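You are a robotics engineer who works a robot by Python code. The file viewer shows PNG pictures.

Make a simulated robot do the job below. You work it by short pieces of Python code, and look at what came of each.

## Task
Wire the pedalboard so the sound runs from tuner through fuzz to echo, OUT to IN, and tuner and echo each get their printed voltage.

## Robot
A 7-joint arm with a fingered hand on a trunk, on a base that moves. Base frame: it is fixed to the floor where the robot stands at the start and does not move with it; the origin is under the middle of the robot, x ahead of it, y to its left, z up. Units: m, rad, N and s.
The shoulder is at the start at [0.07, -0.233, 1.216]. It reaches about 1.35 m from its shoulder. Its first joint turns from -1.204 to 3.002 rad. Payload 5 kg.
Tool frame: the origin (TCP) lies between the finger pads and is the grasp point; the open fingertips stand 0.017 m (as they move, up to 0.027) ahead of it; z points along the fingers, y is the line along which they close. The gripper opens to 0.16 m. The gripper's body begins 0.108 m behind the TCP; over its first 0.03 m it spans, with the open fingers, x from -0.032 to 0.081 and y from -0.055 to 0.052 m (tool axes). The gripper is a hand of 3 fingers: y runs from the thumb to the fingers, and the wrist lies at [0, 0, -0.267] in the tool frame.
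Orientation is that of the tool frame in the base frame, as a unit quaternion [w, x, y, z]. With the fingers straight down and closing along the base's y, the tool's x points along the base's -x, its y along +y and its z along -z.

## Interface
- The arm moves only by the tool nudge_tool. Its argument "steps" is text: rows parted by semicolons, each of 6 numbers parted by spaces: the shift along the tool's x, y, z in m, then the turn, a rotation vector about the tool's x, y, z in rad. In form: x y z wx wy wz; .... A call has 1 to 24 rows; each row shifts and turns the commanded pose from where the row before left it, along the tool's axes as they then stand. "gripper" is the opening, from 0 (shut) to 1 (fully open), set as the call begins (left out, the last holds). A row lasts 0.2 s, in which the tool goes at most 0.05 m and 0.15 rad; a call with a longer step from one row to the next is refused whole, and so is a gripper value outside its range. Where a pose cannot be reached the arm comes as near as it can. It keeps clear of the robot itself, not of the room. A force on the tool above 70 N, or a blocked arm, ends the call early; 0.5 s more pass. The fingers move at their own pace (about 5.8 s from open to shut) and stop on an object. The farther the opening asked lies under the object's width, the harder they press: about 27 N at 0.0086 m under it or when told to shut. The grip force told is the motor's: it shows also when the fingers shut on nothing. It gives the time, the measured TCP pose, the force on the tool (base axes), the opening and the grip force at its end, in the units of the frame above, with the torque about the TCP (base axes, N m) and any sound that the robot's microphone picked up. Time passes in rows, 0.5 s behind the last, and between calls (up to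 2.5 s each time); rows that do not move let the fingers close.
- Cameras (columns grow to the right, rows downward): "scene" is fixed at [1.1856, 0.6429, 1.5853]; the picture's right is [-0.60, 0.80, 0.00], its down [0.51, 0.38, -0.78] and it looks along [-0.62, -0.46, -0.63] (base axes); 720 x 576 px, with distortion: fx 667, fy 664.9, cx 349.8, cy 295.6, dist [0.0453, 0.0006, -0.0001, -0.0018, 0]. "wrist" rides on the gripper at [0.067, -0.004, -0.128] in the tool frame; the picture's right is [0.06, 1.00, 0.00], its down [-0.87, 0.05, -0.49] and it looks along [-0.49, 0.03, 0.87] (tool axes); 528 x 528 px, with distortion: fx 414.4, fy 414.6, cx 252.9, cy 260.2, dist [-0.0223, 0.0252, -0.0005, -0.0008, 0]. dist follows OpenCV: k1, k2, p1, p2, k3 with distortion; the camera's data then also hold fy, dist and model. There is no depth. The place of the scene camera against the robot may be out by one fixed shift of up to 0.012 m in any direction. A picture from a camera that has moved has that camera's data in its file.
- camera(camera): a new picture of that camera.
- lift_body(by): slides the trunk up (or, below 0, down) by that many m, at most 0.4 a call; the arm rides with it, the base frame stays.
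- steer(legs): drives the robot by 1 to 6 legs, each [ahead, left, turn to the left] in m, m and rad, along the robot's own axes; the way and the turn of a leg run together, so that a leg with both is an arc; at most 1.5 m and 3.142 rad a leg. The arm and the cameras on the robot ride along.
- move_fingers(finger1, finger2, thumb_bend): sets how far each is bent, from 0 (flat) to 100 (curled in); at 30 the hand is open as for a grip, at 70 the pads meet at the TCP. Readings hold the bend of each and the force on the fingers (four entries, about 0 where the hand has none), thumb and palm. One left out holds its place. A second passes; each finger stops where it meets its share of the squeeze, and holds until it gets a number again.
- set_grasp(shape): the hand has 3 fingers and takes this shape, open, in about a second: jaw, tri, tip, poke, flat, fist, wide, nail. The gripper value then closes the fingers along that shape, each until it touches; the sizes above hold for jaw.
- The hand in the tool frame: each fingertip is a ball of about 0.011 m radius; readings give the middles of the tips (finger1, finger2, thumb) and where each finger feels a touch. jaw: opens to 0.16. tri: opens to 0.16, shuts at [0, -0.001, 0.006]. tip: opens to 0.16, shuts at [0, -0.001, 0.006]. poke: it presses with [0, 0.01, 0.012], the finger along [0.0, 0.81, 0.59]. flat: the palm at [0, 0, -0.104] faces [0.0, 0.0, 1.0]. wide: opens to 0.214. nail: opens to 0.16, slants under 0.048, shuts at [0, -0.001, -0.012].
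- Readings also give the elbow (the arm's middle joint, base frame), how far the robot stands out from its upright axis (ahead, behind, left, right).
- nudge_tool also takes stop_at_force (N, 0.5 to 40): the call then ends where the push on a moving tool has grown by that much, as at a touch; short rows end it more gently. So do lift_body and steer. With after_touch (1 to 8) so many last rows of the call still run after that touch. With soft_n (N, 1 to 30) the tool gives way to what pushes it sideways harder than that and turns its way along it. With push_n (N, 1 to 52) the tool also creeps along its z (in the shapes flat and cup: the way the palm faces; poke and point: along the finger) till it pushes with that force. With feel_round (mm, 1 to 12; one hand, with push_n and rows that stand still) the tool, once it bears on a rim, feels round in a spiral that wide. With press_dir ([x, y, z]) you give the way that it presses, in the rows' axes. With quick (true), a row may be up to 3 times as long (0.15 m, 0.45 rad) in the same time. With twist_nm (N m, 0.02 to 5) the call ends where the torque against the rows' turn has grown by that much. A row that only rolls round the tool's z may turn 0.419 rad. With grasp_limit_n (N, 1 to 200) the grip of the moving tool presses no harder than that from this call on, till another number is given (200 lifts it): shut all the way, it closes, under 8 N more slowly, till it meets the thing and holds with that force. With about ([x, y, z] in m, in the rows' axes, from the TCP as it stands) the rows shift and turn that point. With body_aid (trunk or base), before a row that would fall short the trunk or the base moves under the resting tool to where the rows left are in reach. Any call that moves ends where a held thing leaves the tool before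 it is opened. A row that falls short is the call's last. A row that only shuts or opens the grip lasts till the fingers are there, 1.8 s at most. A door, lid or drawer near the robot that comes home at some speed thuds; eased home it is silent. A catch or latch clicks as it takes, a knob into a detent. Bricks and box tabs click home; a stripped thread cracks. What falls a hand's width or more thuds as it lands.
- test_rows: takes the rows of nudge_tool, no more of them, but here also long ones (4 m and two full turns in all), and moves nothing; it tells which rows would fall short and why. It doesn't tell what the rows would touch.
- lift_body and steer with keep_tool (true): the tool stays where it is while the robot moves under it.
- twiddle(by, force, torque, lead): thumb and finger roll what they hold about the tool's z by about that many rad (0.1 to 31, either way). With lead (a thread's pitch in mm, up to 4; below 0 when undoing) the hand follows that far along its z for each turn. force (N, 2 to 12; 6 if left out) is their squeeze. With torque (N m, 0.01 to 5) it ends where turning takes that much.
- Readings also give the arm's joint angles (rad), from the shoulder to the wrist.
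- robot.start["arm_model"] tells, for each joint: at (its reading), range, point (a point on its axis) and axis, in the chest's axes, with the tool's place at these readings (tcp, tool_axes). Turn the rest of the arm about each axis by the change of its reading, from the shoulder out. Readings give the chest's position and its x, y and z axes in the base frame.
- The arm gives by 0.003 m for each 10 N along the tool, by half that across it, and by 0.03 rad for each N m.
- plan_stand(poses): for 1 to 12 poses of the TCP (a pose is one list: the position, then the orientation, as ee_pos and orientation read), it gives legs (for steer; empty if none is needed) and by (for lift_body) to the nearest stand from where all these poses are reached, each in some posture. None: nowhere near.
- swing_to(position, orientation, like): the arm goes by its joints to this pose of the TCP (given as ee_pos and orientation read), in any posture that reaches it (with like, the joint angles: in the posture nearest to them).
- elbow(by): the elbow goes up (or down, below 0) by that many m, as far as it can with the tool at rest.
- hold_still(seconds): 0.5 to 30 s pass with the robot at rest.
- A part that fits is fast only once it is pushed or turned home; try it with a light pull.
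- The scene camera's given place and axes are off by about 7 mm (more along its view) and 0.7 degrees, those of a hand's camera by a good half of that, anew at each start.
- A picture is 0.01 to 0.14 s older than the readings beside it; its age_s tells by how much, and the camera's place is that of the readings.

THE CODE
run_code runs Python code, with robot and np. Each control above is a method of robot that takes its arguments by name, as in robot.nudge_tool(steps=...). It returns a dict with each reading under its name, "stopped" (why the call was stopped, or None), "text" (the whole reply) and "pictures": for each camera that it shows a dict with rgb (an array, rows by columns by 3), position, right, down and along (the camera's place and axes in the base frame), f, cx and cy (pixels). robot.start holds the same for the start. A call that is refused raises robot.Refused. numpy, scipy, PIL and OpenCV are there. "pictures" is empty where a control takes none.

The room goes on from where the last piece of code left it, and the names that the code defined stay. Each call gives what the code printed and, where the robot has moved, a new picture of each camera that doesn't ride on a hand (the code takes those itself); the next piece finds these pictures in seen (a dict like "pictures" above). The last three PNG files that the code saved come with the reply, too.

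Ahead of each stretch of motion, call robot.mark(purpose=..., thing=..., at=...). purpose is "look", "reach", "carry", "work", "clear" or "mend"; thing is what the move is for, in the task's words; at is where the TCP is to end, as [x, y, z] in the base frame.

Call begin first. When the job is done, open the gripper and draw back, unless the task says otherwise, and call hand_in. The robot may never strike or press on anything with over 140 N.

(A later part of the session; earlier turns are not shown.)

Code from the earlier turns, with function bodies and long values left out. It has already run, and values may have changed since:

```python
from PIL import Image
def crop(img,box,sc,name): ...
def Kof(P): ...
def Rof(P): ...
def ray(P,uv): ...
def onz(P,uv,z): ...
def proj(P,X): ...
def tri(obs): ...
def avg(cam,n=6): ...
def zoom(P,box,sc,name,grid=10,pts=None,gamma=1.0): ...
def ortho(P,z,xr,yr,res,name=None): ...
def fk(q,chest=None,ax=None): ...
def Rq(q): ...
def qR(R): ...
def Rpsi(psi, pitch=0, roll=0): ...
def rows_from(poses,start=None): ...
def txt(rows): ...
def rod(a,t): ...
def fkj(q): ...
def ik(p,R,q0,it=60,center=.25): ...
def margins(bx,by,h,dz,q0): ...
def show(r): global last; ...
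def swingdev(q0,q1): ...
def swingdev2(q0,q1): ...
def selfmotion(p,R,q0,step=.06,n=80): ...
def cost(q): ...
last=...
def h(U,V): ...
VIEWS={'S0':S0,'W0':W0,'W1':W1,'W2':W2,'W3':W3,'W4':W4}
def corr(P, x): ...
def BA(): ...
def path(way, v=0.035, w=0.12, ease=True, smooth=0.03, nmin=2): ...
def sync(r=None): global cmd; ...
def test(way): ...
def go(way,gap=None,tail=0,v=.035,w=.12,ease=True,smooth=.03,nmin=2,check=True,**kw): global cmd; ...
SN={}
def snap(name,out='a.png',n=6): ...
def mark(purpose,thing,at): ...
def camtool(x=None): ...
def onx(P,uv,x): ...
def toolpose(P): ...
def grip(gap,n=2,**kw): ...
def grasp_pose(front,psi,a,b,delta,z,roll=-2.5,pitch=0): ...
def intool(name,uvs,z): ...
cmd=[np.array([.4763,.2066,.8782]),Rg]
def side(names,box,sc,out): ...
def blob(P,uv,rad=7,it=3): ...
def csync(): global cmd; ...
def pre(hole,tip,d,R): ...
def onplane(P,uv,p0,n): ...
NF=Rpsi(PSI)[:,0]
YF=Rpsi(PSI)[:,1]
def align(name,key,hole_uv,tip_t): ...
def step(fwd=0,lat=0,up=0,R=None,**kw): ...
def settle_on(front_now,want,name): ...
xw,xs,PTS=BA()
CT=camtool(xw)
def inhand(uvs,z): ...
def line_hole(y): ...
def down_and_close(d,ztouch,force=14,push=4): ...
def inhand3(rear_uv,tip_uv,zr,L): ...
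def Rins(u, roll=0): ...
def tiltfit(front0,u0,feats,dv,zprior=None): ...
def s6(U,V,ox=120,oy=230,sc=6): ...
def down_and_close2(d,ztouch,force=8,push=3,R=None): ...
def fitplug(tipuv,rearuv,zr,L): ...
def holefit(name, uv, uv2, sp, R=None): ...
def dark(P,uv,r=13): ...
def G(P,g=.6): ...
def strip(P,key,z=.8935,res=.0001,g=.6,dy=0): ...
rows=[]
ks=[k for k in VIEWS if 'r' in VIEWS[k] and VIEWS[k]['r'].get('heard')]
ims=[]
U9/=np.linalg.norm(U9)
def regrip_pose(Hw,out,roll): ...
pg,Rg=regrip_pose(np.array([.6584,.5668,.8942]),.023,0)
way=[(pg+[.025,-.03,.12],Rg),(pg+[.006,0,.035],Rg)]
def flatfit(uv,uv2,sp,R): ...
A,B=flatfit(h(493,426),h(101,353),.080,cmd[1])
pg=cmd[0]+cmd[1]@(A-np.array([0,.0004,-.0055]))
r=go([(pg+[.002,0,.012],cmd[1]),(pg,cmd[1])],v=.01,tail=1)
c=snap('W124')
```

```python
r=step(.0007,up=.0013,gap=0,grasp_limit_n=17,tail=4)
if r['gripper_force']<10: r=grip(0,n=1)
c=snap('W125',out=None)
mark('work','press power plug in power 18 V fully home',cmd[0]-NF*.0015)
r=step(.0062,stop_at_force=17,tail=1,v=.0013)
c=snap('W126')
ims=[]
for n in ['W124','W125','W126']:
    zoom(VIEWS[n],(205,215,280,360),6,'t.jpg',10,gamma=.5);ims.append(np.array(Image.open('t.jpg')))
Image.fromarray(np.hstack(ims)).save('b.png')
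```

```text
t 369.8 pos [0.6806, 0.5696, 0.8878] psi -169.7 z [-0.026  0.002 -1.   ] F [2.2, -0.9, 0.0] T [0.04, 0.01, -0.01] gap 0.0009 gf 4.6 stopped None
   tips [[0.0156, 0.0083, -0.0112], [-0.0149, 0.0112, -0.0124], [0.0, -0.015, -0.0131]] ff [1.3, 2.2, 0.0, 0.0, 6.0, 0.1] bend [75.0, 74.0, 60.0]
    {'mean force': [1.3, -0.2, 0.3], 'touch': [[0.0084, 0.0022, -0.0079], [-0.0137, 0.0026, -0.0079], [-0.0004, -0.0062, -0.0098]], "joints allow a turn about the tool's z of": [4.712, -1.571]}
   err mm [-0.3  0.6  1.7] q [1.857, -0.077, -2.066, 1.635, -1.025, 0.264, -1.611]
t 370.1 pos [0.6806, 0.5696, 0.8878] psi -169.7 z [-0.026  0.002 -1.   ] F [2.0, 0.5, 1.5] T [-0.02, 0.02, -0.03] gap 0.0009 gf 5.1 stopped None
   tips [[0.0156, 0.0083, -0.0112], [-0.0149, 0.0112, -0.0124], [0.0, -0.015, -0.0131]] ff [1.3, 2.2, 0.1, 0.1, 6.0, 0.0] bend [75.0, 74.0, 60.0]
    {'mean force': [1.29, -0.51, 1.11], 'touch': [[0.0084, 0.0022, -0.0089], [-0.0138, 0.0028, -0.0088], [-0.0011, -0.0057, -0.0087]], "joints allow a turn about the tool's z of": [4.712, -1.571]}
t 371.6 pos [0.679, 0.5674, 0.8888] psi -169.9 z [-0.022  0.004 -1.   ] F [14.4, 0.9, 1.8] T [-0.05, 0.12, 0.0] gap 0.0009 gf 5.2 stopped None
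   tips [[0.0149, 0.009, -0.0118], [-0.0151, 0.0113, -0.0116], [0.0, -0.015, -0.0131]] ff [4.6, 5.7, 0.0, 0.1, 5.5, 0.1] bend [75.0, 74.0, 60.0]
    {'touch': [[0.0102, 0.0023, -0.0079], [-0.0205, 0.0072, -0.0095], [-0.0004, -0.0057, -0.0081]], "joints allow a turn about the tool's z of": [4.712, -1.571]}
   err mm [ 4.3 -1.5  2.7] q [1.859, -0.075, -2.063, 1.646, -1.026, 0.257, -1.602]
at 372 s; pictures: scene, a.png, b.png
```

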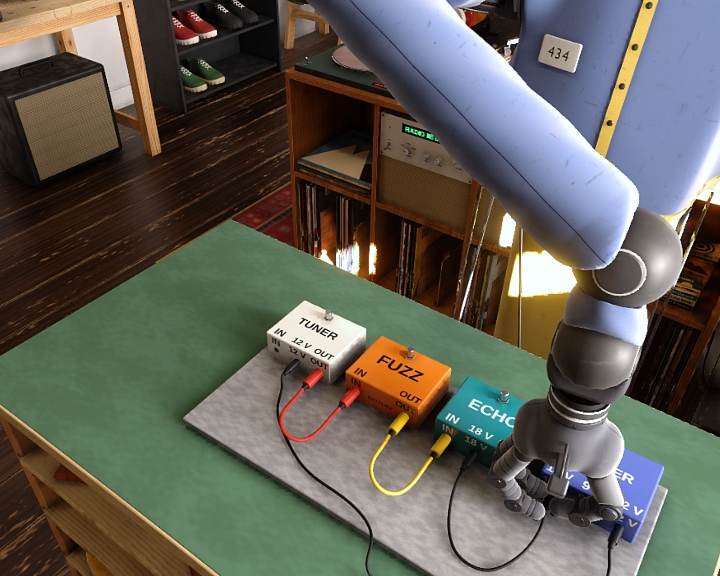

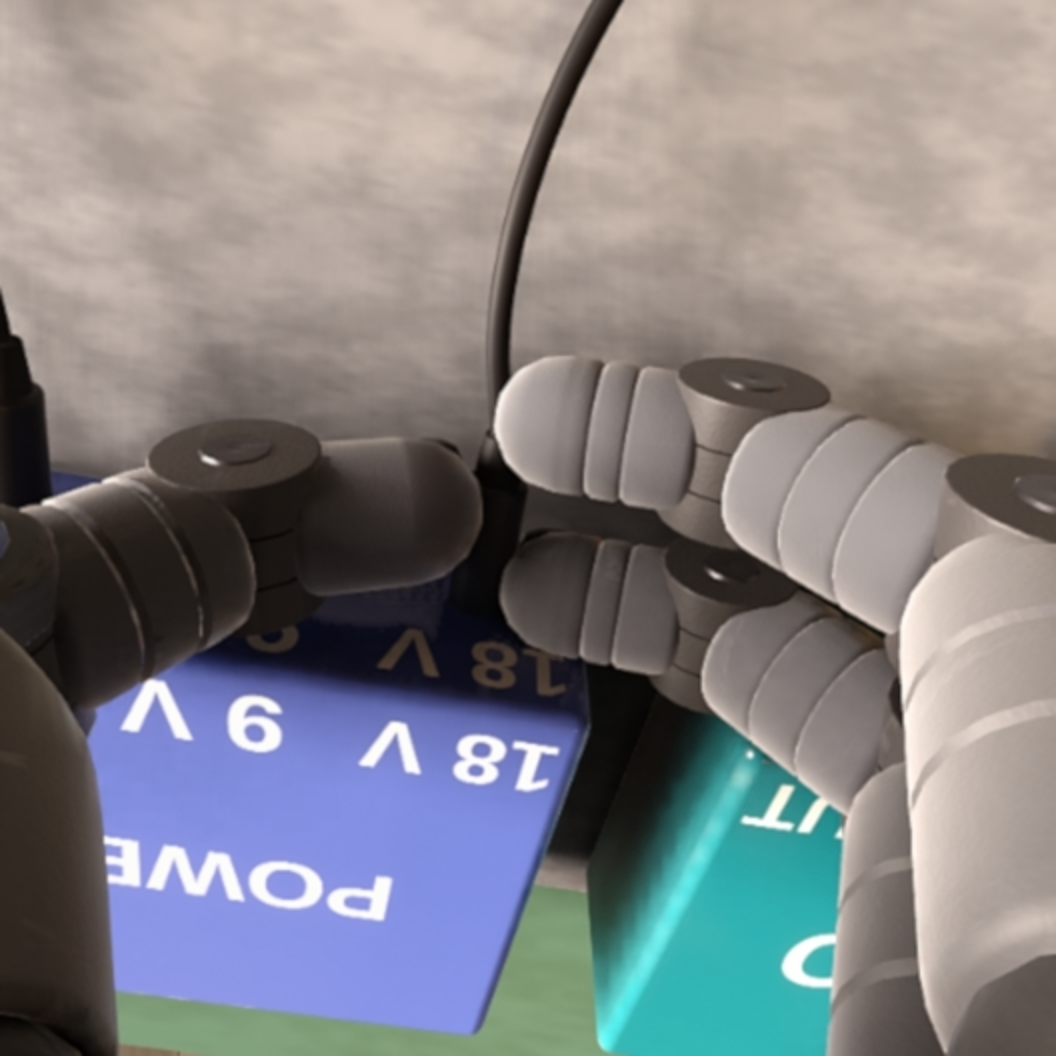

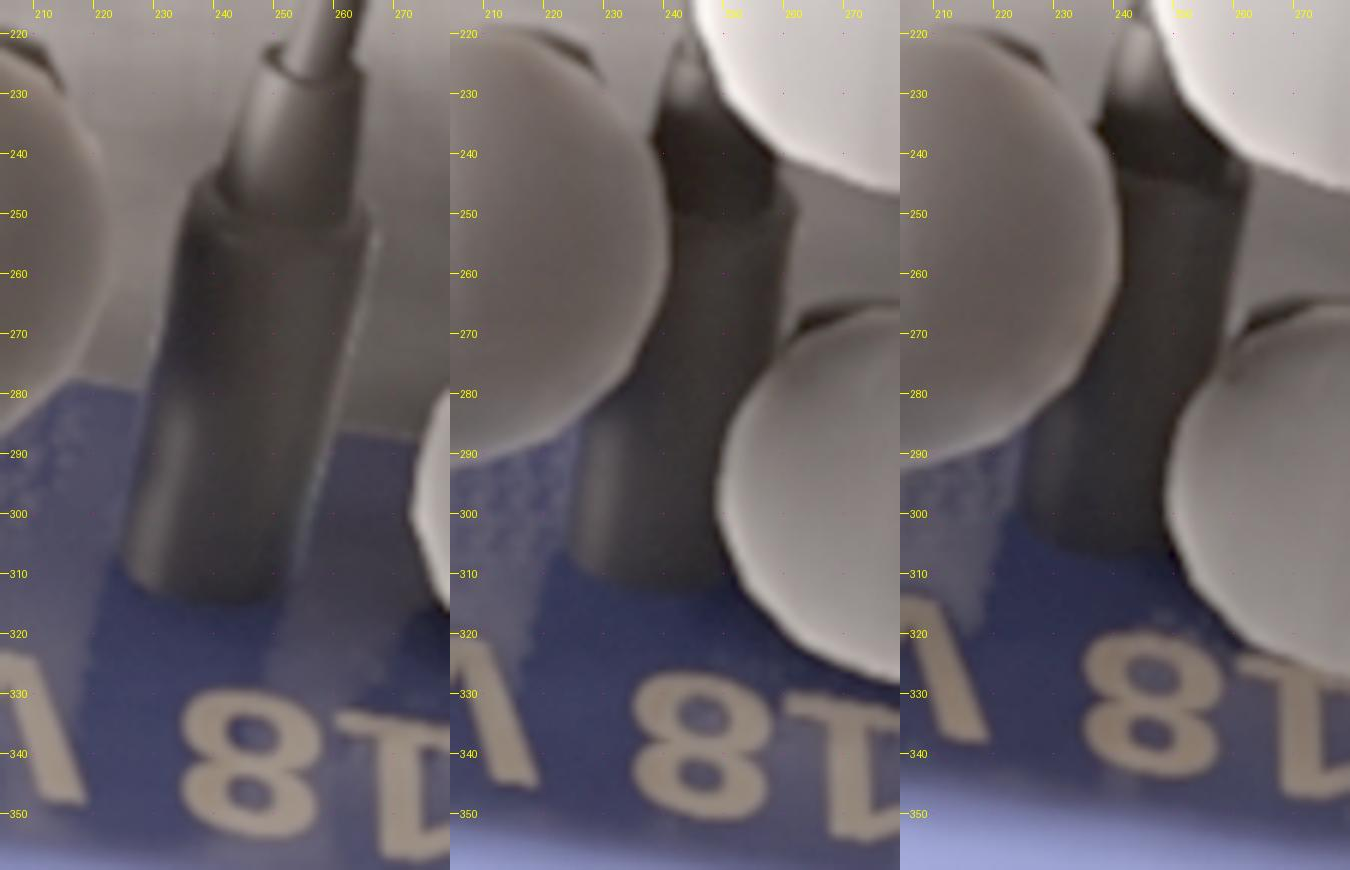

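```python
mark('clear','power plug in power 18 V',cmd[0]+[.008,0,.035])
r=step(-.004,nmin=2)
grip(.017,n=1,grasp_limit_n=8)
c=snap('W127',out=None)
csync()
pg,Rg=regrip_pose(np.array([.6612,.4631,.8944]),.024,-15);print(pg)
mark('mend','press power plug in echo 18 V fully home',pg)
way=[(cmd[0]+[.005,0,.03],cmd[1]),(np.array([.692,.52,.94]),Rins(U9,-7)),(pg-Rg[:,2]*.03+[.005,0,0],Rg)]
r=go(way,v=.02,smooth=.05,tail=1)
c=snap('W128')
ims=[]
for n in ['W124','W127']:
    zoom(VIEWS[n],(205,215,280,360),6,'t.jpg',10,gamma=.5);ims.append(np.array(Image.open('t.jpg')))
Image.fromarray(np.hstack(ims)).save('b.png')
```

```text
t 372.5 pos [0.6796, 0.5687, 0.8879] psi -169.7 z [-0.024  0.002 -1.   ] F [4.5, -2.7, 2.4] T [0.0, 0.08, -0.01] gap 0.0009 gf 4.6 stopped None
   tips [[0.0149, 0.009, -0.0118], [-0.015, 0.0108, -0.0125], [0.0, -0.015, -0.0131]] ff [3.1, 3.9, 0.0, 0.0, 5.0, 0.0] bend [75.0, 74.0, 60.0]
    {'touch': [[0.0104, 0.0018, -0.0077], [-0.0189, 0.0066, -0.0084], [-0.0011, -0.0065, -0.0079]], "joints allow a turn about the tool's z of": [4.712, -1.571]}
   err mm [ 0.9 -0.3  1.8] q [1.857, -0.077, -2.065, 1.639, -1.026, 0.262, -1.609]
t 374.9 pos [0.6794, 0.5683, 0.888] psi -169.7 z [-0.022  0.002 -1.   ] F [-0.4, 0.4, -0.4] T [0.02, 0.03, 0.01] gap 0.0182 gf 0.1 stopped None
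   tips [[0.0159, 0.0194, -0.012], [-0.0147, 0.0202, -0.0119], [0.0002, -0.0212, -0.0129]] ff [0.1, 0.0, 0.0, 0.0, 0.1, 0.0] bend [71.0, 71.0, 56.0]
    {'mean force': [0.8, 0.04, 0.04], "joints allow a turn about the tool's z of": [4.712, -1.571]}
[0.685  0.4627 0.889 ]
t 377.1 pos [0.6892, 0.4721, 0.9167] psi -169.8 z [-0.011 -0.264 -0.965] F [0.8, 0.0, 0.1] T [-0.03, 0.0, 0.03] gap 0.018 gf 0.2 stopped None
   tips [[0.0159, 0.0194, -0.012], [-0.0145, 0.0192, -0.0125], [0.0002, -0.0212, -0.0129]] ff [0.1, 0.1, 0.0, 0.0, 0.1, 0.1] bend [71.0, 71.0, 57.0]
    {"joints allow a turn about the tool's z of": [4.712, -1.396]}
   err mm [-1.2  1.6 -1.3] q [1.948, -0.108, -2.145, 1.658, -1.201, 0.356, -1.656]
at 377 s; pictures: scene, a.png, b.png
```

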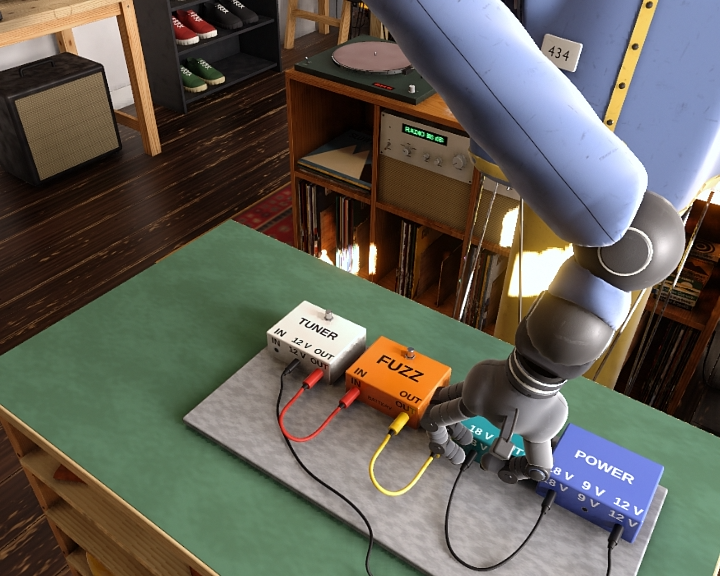

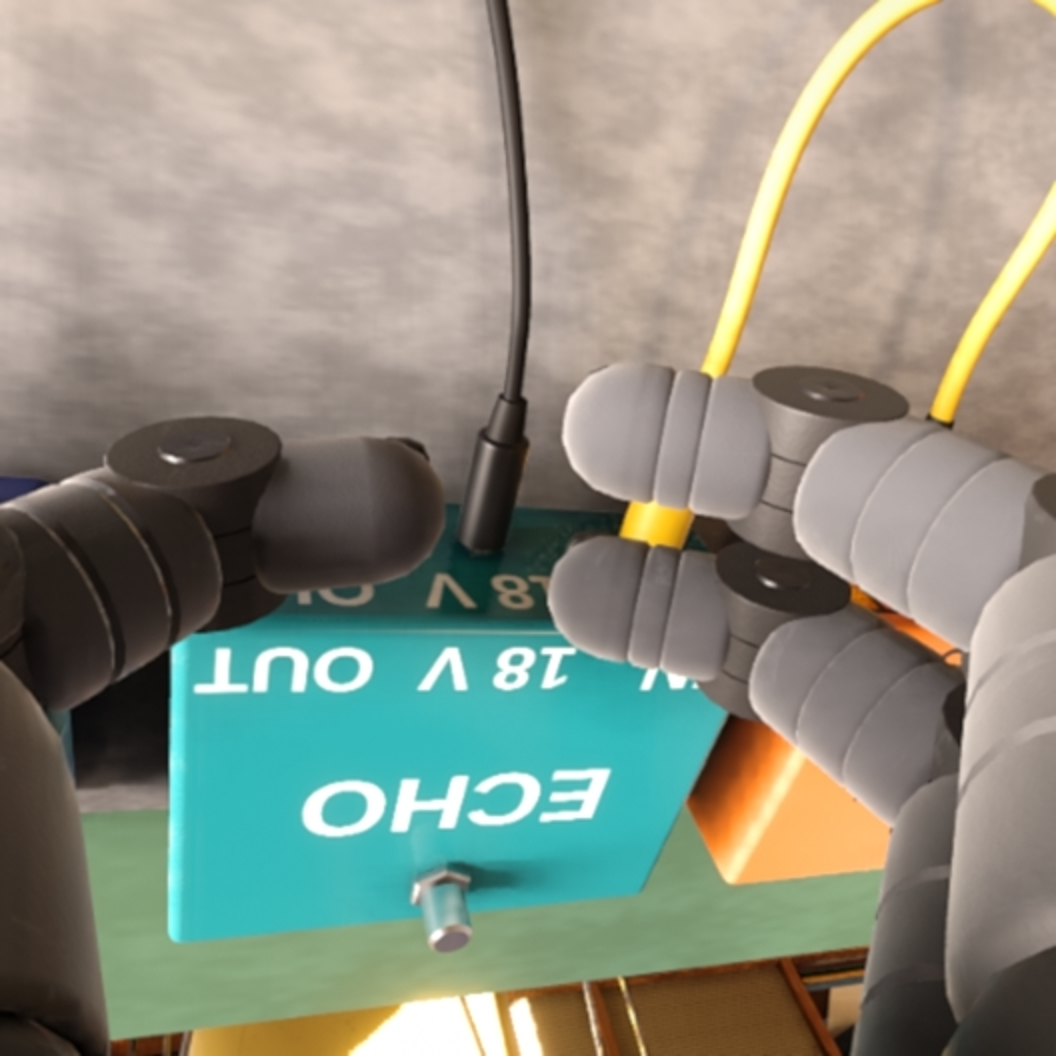

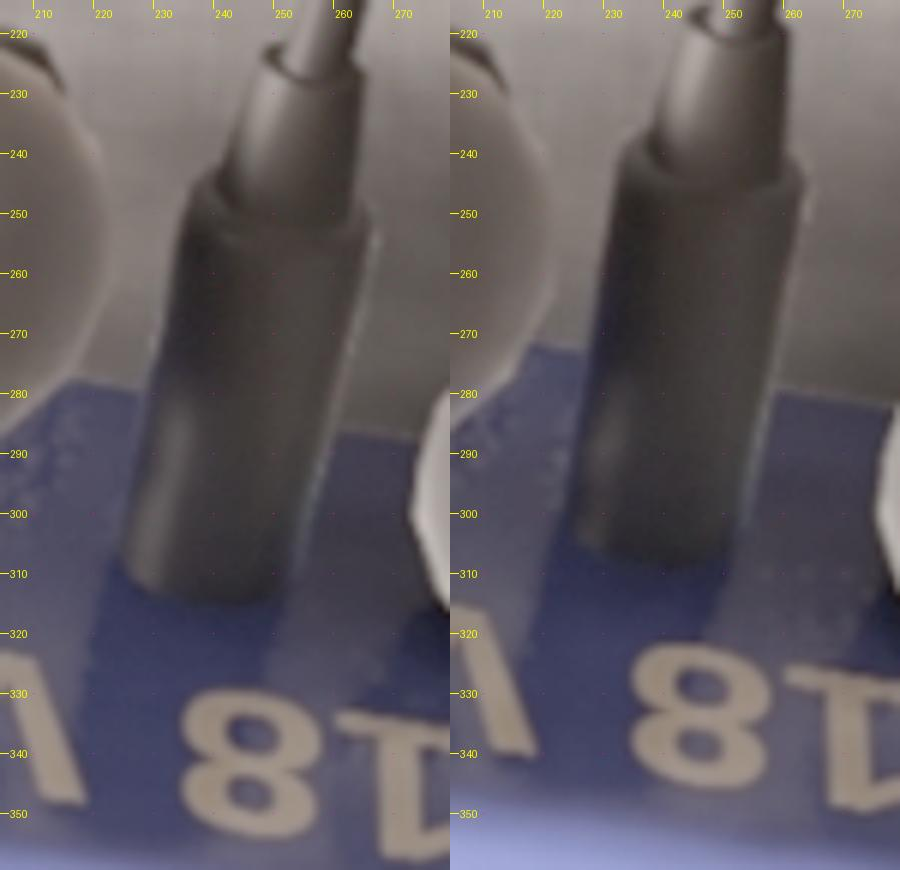

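```python
X=intool('W128',[h(482,544),h(503,437)],.8942)
tp,tR=toolpose(VIEWS['W128']);A=tR.T@(X[1]-tp);print(tp,last['ee_pos'],cmd[0])
pg2=cmd[0]+cmd[1]@(A-np.array([-.0003,.0006,-.0050]));print(pg,pg2)
r=go([(pg2+[.002,0,0]-cmd[1][:,2]*.012,cmd[1]),(pg2,cmd[1])],v=.01,tail=1)
c=snap('W129')
side(['W87','W129'],(200,200,290,360),6,'b.png')
```

```text
[0.6621 0.4619 0.8942] [-27.8  -2.7  24.7]
[0.6876 0.4636 0.8942] [-2.4  0.4 23.9]
heading 183.8 len [25.6]
[0.6902 0.4707 0.917 ] [0.6892, 0.4721, 0.9167] [0.6904 0.4705 0.918 ]
[0.685  0.4627 0.889 ] [0.6879 0.4628 0.8901]
t 378.3 pos [0.6871, 0.4634, 0.888] psi -169.8 z [-0.011 -0.264 -0.965] F [0.3, -0.1, -0.7] T [0.04, -0.02, 0.0] gap 0.018 gf 0.1 stopped None
   tips [[0.0159, 0.0194, -0.012], [-0.0145, 0.0192, -0.0125], [0.0002, -0.0212, -0.0129]] ff [0.0, 0.1, 0.0, 0.0, 0.1, 0.0] bend [71.0, 71.0, 57.0]
    {"joints allow a turn about the tool's z of": [4.712, -1.396]}
   err mm [-0.8  0.6 -2.1] q [1.911, -0.105, -2.166, 1.66, -1.183, 0.321, -1.651]
at 378 s; pictures: scene, a.png, b.png
```

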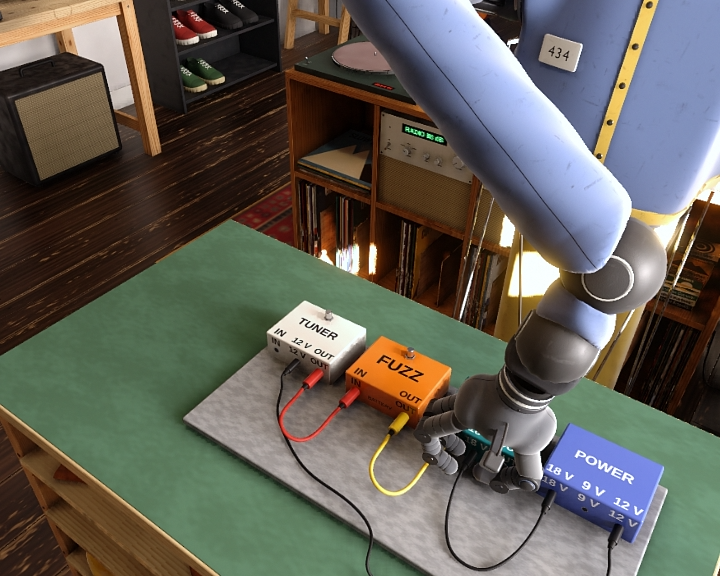

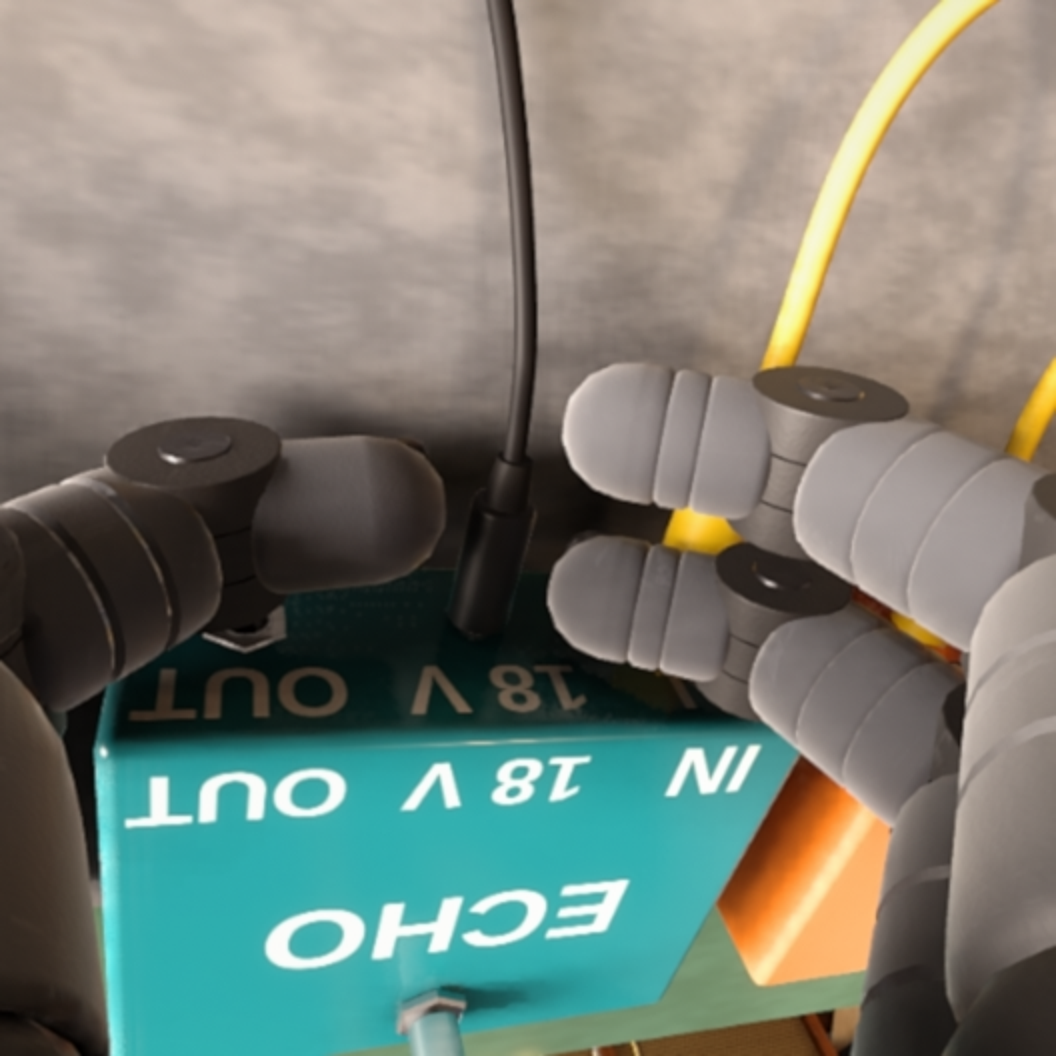

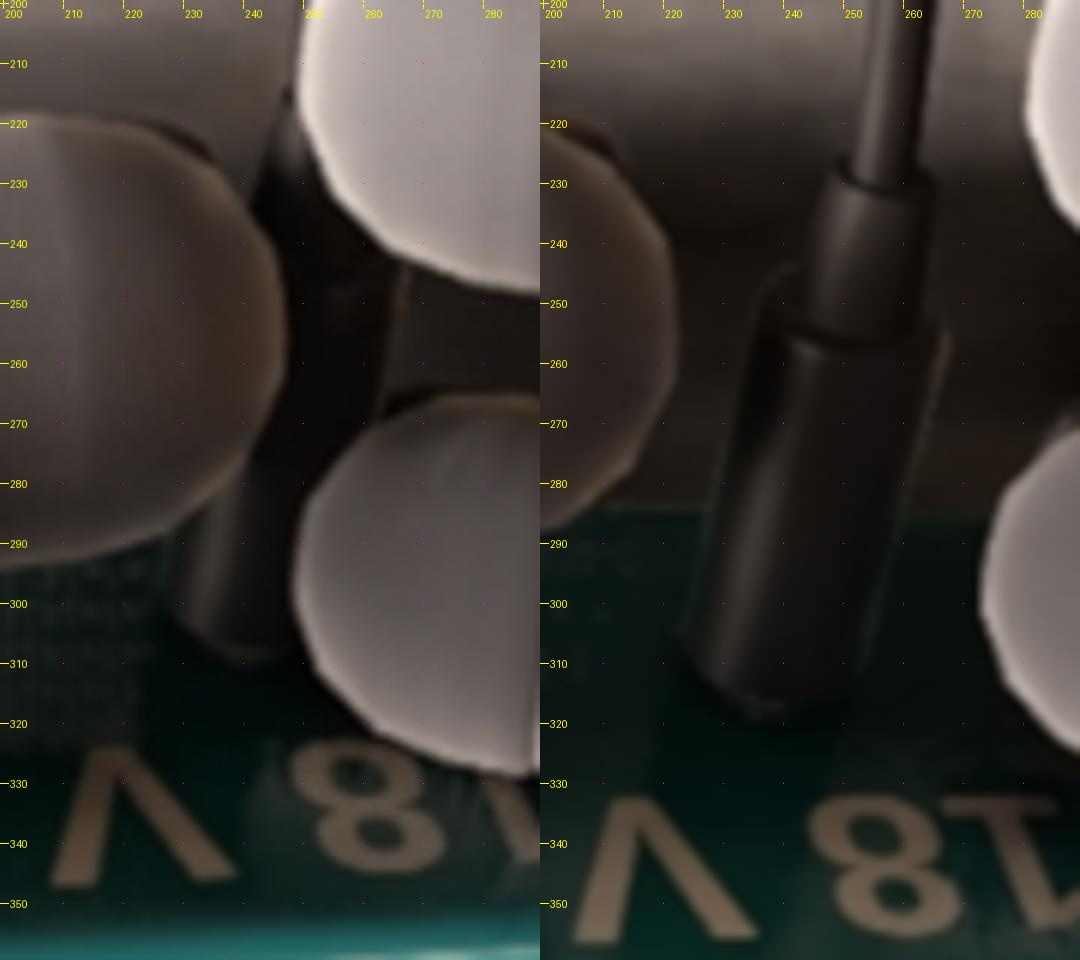

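```python
r=step(.0016,up=.0014,lat=-.0006,gap=0,grasp_limit_n=9,tail=4)
c=snap('W130',out=None)
mark('work','press power plug in echo 18 V fully home',cmd[0]-NF*.002)
r=step(.0068,stop_at_force=17,tail=1,v=.0012,grasp_limit_n=18)
c=snap('W131')
ims=[]
for n in ['W129','W130','W131']:
    zoom(VIEWS[n],(205,215,280,360),6,'t.jpg',10,gamma=.45);ims.append(np.array(Image.open('t.jpg')))
Image.fromarray(np.hstack(ims)).save('b.png')
```

```text
t 380.0 pos [0.6859, 0.464, 0.8895] psi -169.8 z [-0.011 -0.264 -0.965] F [1.9, 1.8, 1.5] T [0.0, 0.0, -0.03] gap 0.0001 gf 5.2 stopped None
   tips [[0.0151, 0.0075, -0.0113], [-0.0156, 0.011, -0.0122], [-0.0006, -0.0151, -0.0133]] ff [0.3, 2.4, 0.0, 0.1, 4.4, 0.0] bend [75.0, 74.0, 60.0]
    {'mean force': [0.53, -0.01, 0.59], 'touch': [None, [-0.0116, 0.0028, -0.004], [-0.0034, -0.0065, -0.0044]], "joints allow a turn about the tool's z of": [4.712, -1.396]}
   err mm [-0.4  0.7 -2. ] q [1.913, -0.105, -2.164, 1.665, -1.185, 0.321, -1.646]
t 381.5 pos [0.6837, 0.4646, 0.8909] psi -170.1 z [-0.01  -0.264 -0.965] F [13.2, 1.9, 1.6] T [0.02, 0.06, -0.12] gap 0.0001 gf 18.0 stopped None
   tips [[0.0152, 0.0063, -0.0107], [-0.0152, 0.0102, -0.0102], [0.0001, -0.0138, -0.0114]] ff [6.5, 9.5, 0.0, 0.0, 16.6, 0.1] bend [76.0, 74.0, 60.0]
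    {'touch': [[0.0087, 0.0004, -0.0044], [-0.011, 0.0035, -0.0034], [-0.0049, -0.0054, -0.0024]], "joints allow a turn about the tool's z of": [4.712, -1.571]}
   err mm [ 4.2  1.5 -0.6] q [1.915, -0.103, -2.159, 1.674, -1.187, 0.316, -1.634]
at 382 s; pictures: scene, a.png, b.png
```

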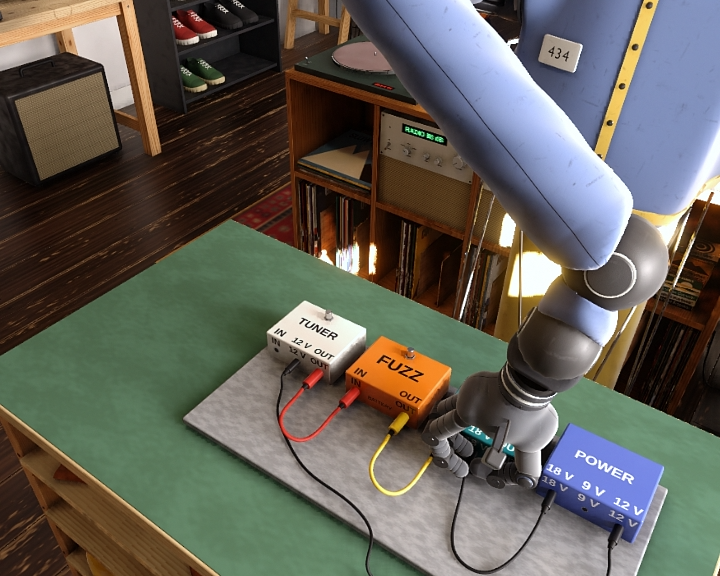

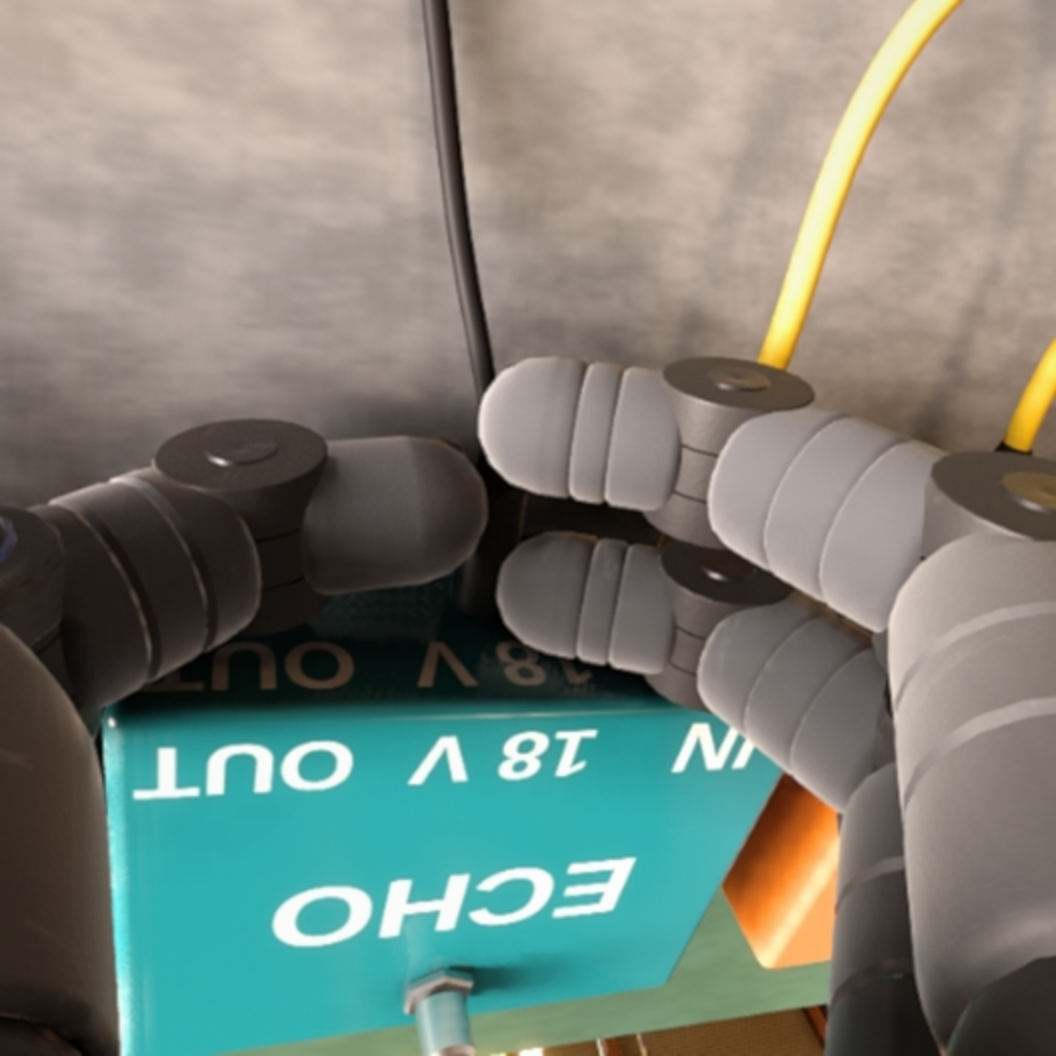

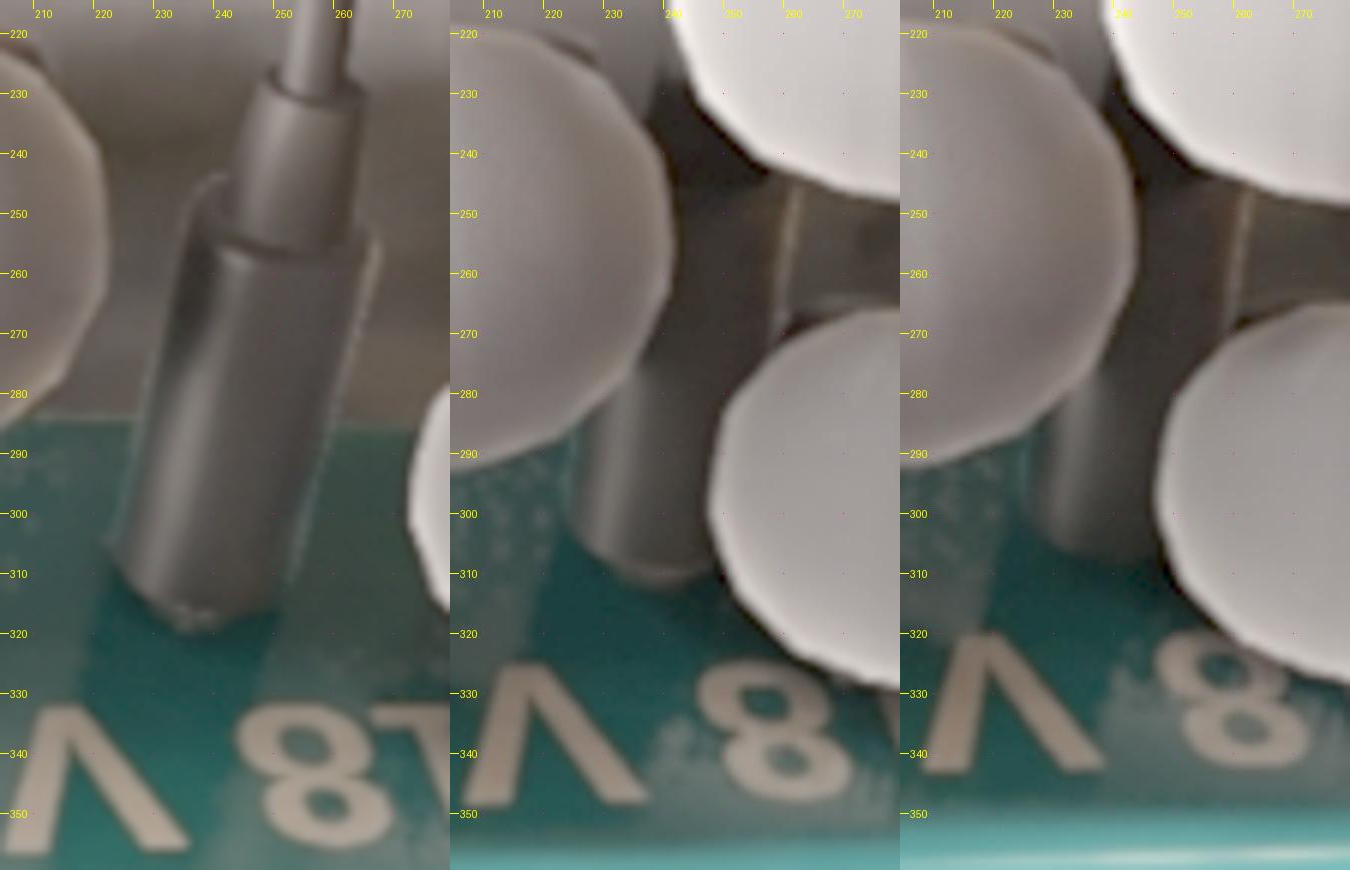

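```python
mark('clear','power plug in echo 18 V',cmd[0]+[.008,.008,.035])
r=step(-.004,nmin=2)
grip(.017,n=1,grasp_limit_n=8)
c=snap('W132',out=None)
csync()
pg,Rg=regrip_pose(np.array([.6693,.175,.8938]),.024,13.5);print(pg)
mark('mend','press power plug in tuner 12 V fully home',pg)
way=[(cmd[0]-cmd[1][:,2]*.03+[.005,0,0],cmd[1]),(np.array([.705,.42,.95]),Rins(U9,-9)),(np.array([.71,.22,.95]),Rins(U9,9)),(pg-Rg[:,2]*.03+[.005,0,0],Rg)]
r=go(way,v=.03,smooth=.03,tail=1)
c=snap('W133')
ims=[]
for n in ['W129','W132']:
    zoom(VIEWS[n],(205,215,280,360),6,'t.jpg',10,gamma=.45);ims.append(np.array(Image.open('t.jpg')))
Image.fromarray(np.hstack(ims)).save('b.png')
zoom(VIEWS['W133'],(200,180,290,310),8,'c.png',10,gamma=.7)
```

```text
t 382.4 pos [0.6837, 0.4649, 0.891] psi -170.0 z [-0.01  -0.264 -0.965] F [4.7, 0.5, 0.9] T [-0.04, 0.01, -0.1] gap 0.0001 gf 17.9 stopped None
   tips [[0.0158, 0.0059, -0.012], [-0.0152, 0.0102, -0.0102], [0.0001, -0.0138, -0.0114]] ff [4.4, 9.5, 0.0, 0.1, 16.5, 0.1] bend [76.0, 74.0, 60.0]
    {'touch': [[0.0095, 0.0011, -0.005], [-0.0111, 0.0023, -0.0031], [-0.0045, -0.0061, -0.0036]], "joints allow a turn about the tool's z of": [4.712, -1.396]}
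   err mm [ 0.2  1.7 -0.5] q [1.92, -0.108, -2.169, 1.67, -1.175, 0.325, -1.635]
t 384.4 pos [0.6836, 0.4651, 0.8914] psi -169.9 z [-0.013 -0.264 -0.964] F [-0.9, 0.4, -0.1] T [0.02, -0.01, -0.04] gap 0.0158 gf 0.0 stopped None
   tips [[0.0146, 0.0186, -0.0108], [-0.0143, 0.0194, -0.0121], [-0.0002, -0.0208, -0.013]] ff [0.0, 0.1, 0.0, 0.1, 0.0, 0.1] bend [71.0, 71.0, 57.0]
    {'mean force': [0.69, 0.02, -0.01], "joints allow a turn about the tool's z of": [4.712, -1.396]}
[0.6931 0.1773 0.8885]
t 387.6 pos [0.6955, 0.1708, 0.9166] psi -169.4 z [-0.03   0.232 -0.972] F [-0.2, -0.5, -0.1] T [-0.01, 0.02, 0.01] gap 0.0168 gf 0.0 stopped None
   tips [[0.0146, 0.0186, -0.0108], [-0.0143, 0.0194, -0.0121], [-0.0002, -0.0208, -0.013]] ff [0.0, 0.0, 0.0, 0.0, 0.0, 0.1] bend [71.0, 71.0, 57.0]
    {"joints allow a turn about the tool's z of": [5.236, -0.873]}
   err mm [-3.4  0.5 -1.1] q [1.937, 0.738, -2.19, 2.002, -0.909, 0.199, -2.1]
at 388 s; pictures: scene, a.png, b.png, c.png
```

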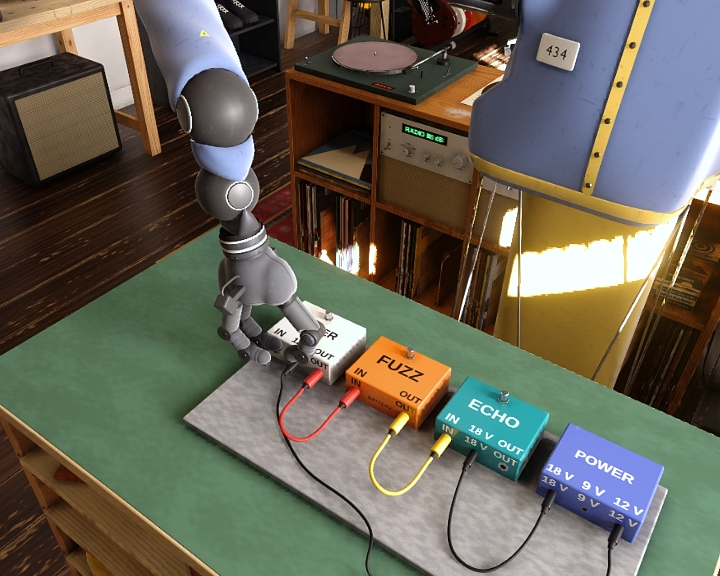

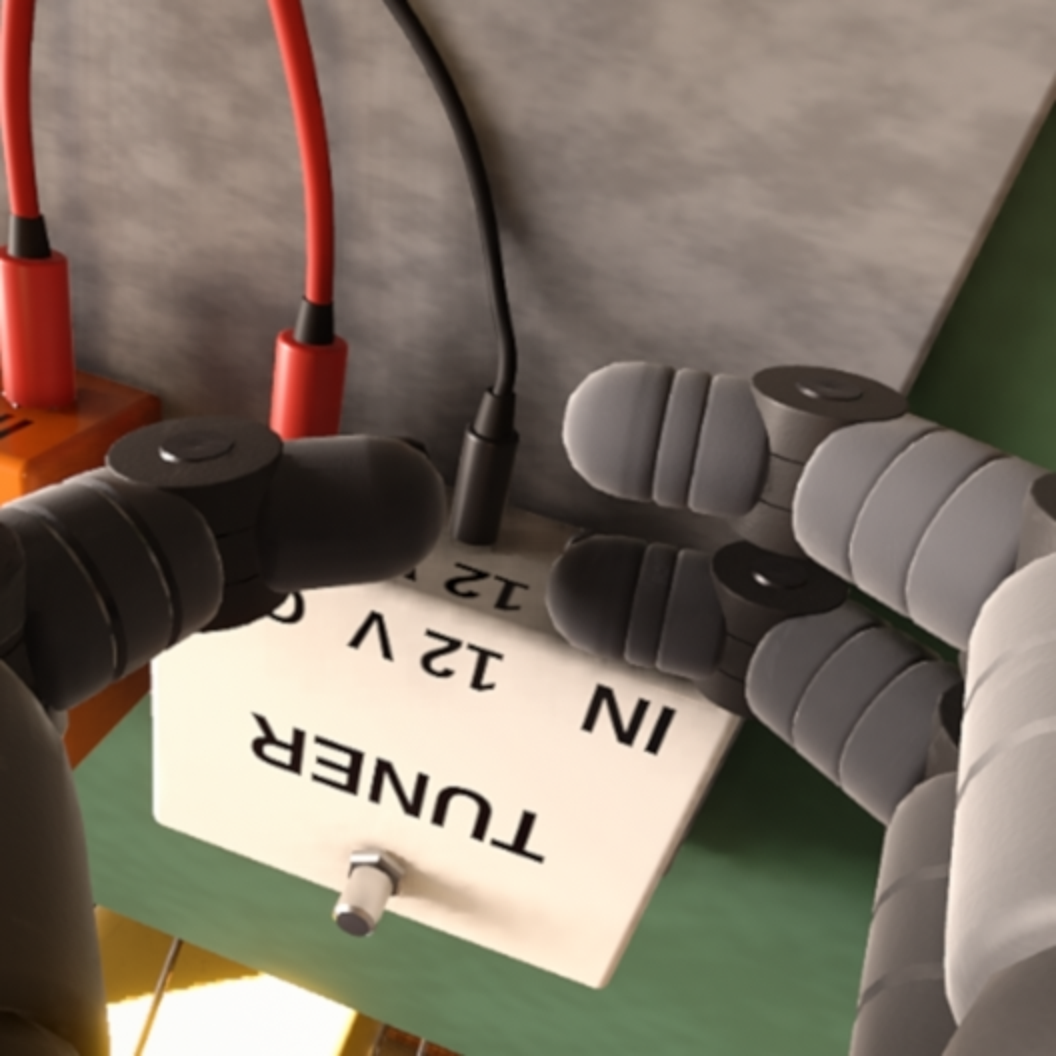

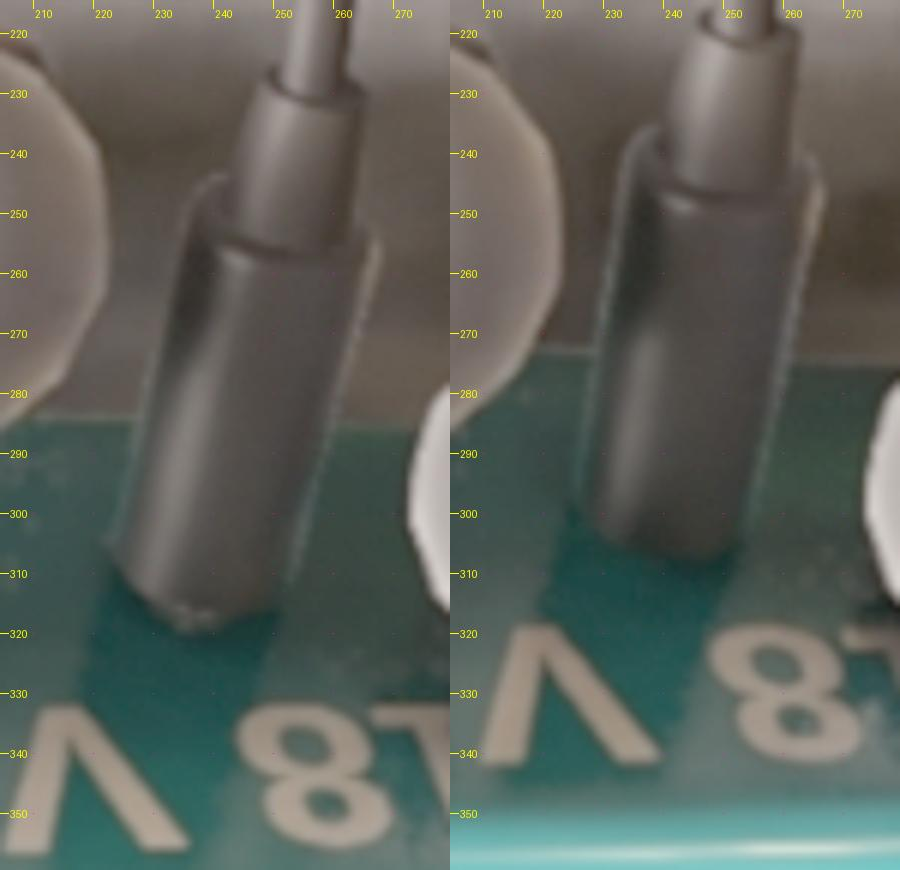

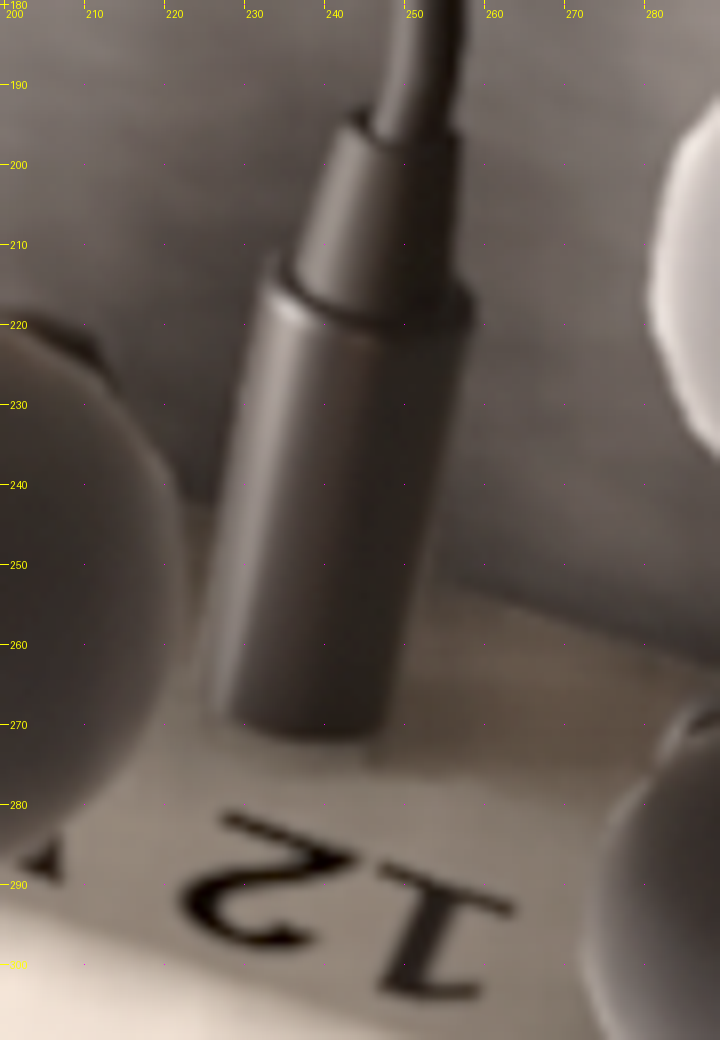

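```python
X=intool('W133',[(236.5,267),(245.7,216.5)],.8938)
tp,tR=toolpose(VIEWS['W133']);A=tR.T@(X[1]-tp);print(tp,last['ee_pos'],cmd[0])
pg2=cmd[0]+cmd[1]@(A-np.array([.0002,.0004,-.0053]));print(pg,pg2)
r=go([(pg2+[.002,0,0]-cmd[1][:,2]*.012,cmd[1]),(pg2,cmd[1])],v=.01,tail=1)
c=snap('W134')
side(['W109','W134'],(200,200,290,360),6,'b.png')
print(toolpose(VIEWS['W134'])[0])
```

```text
[0.6697 0.1755 0.8938] [-25.5  -4.6  24.6]
[0.6934 0.1771 0.8938] [-1.9 -1.8 24.2]
heading 183.9 len [23.7]
[0.6964 0.1701 0.917 ] [0.6955, 0.1708, 0.9166] [0.6989 0.1703 0.9177]
[0.6931 0.1773 0.8885] [0.6956 0.1789 0.8895]
t 389.1 pos [0.6946, 0.1795, 0.8893] psi -169.4 z [-0.03   0.232 -0.972] F [0.3, 0.6, -0.5] T [-0.02, 0.03, -0.04] gap 0.0168 gf 0.1 stopped None
   tips [[0.0146, 0.0186, -0.0108], [-0.0143, 0.0194, -0.0121], [-0.0002, -0.0208, -0.013]] ff [0.1, 0.1, 0.1, 0.0, 0.0, 0.0] bend [71.0, 71.0, 57.0]
    {"joints allow a turn about the tool's z of": [5.236, -0.873]}
   err mm [-1.   0.6 -0.2] q [1.894, 0.721, -2.192, 1.993, -0.888, 0.161, -2.1]
[0.694  0.1785 0.8887]
at 389 s; pictures: scene, a.png, b.png
```

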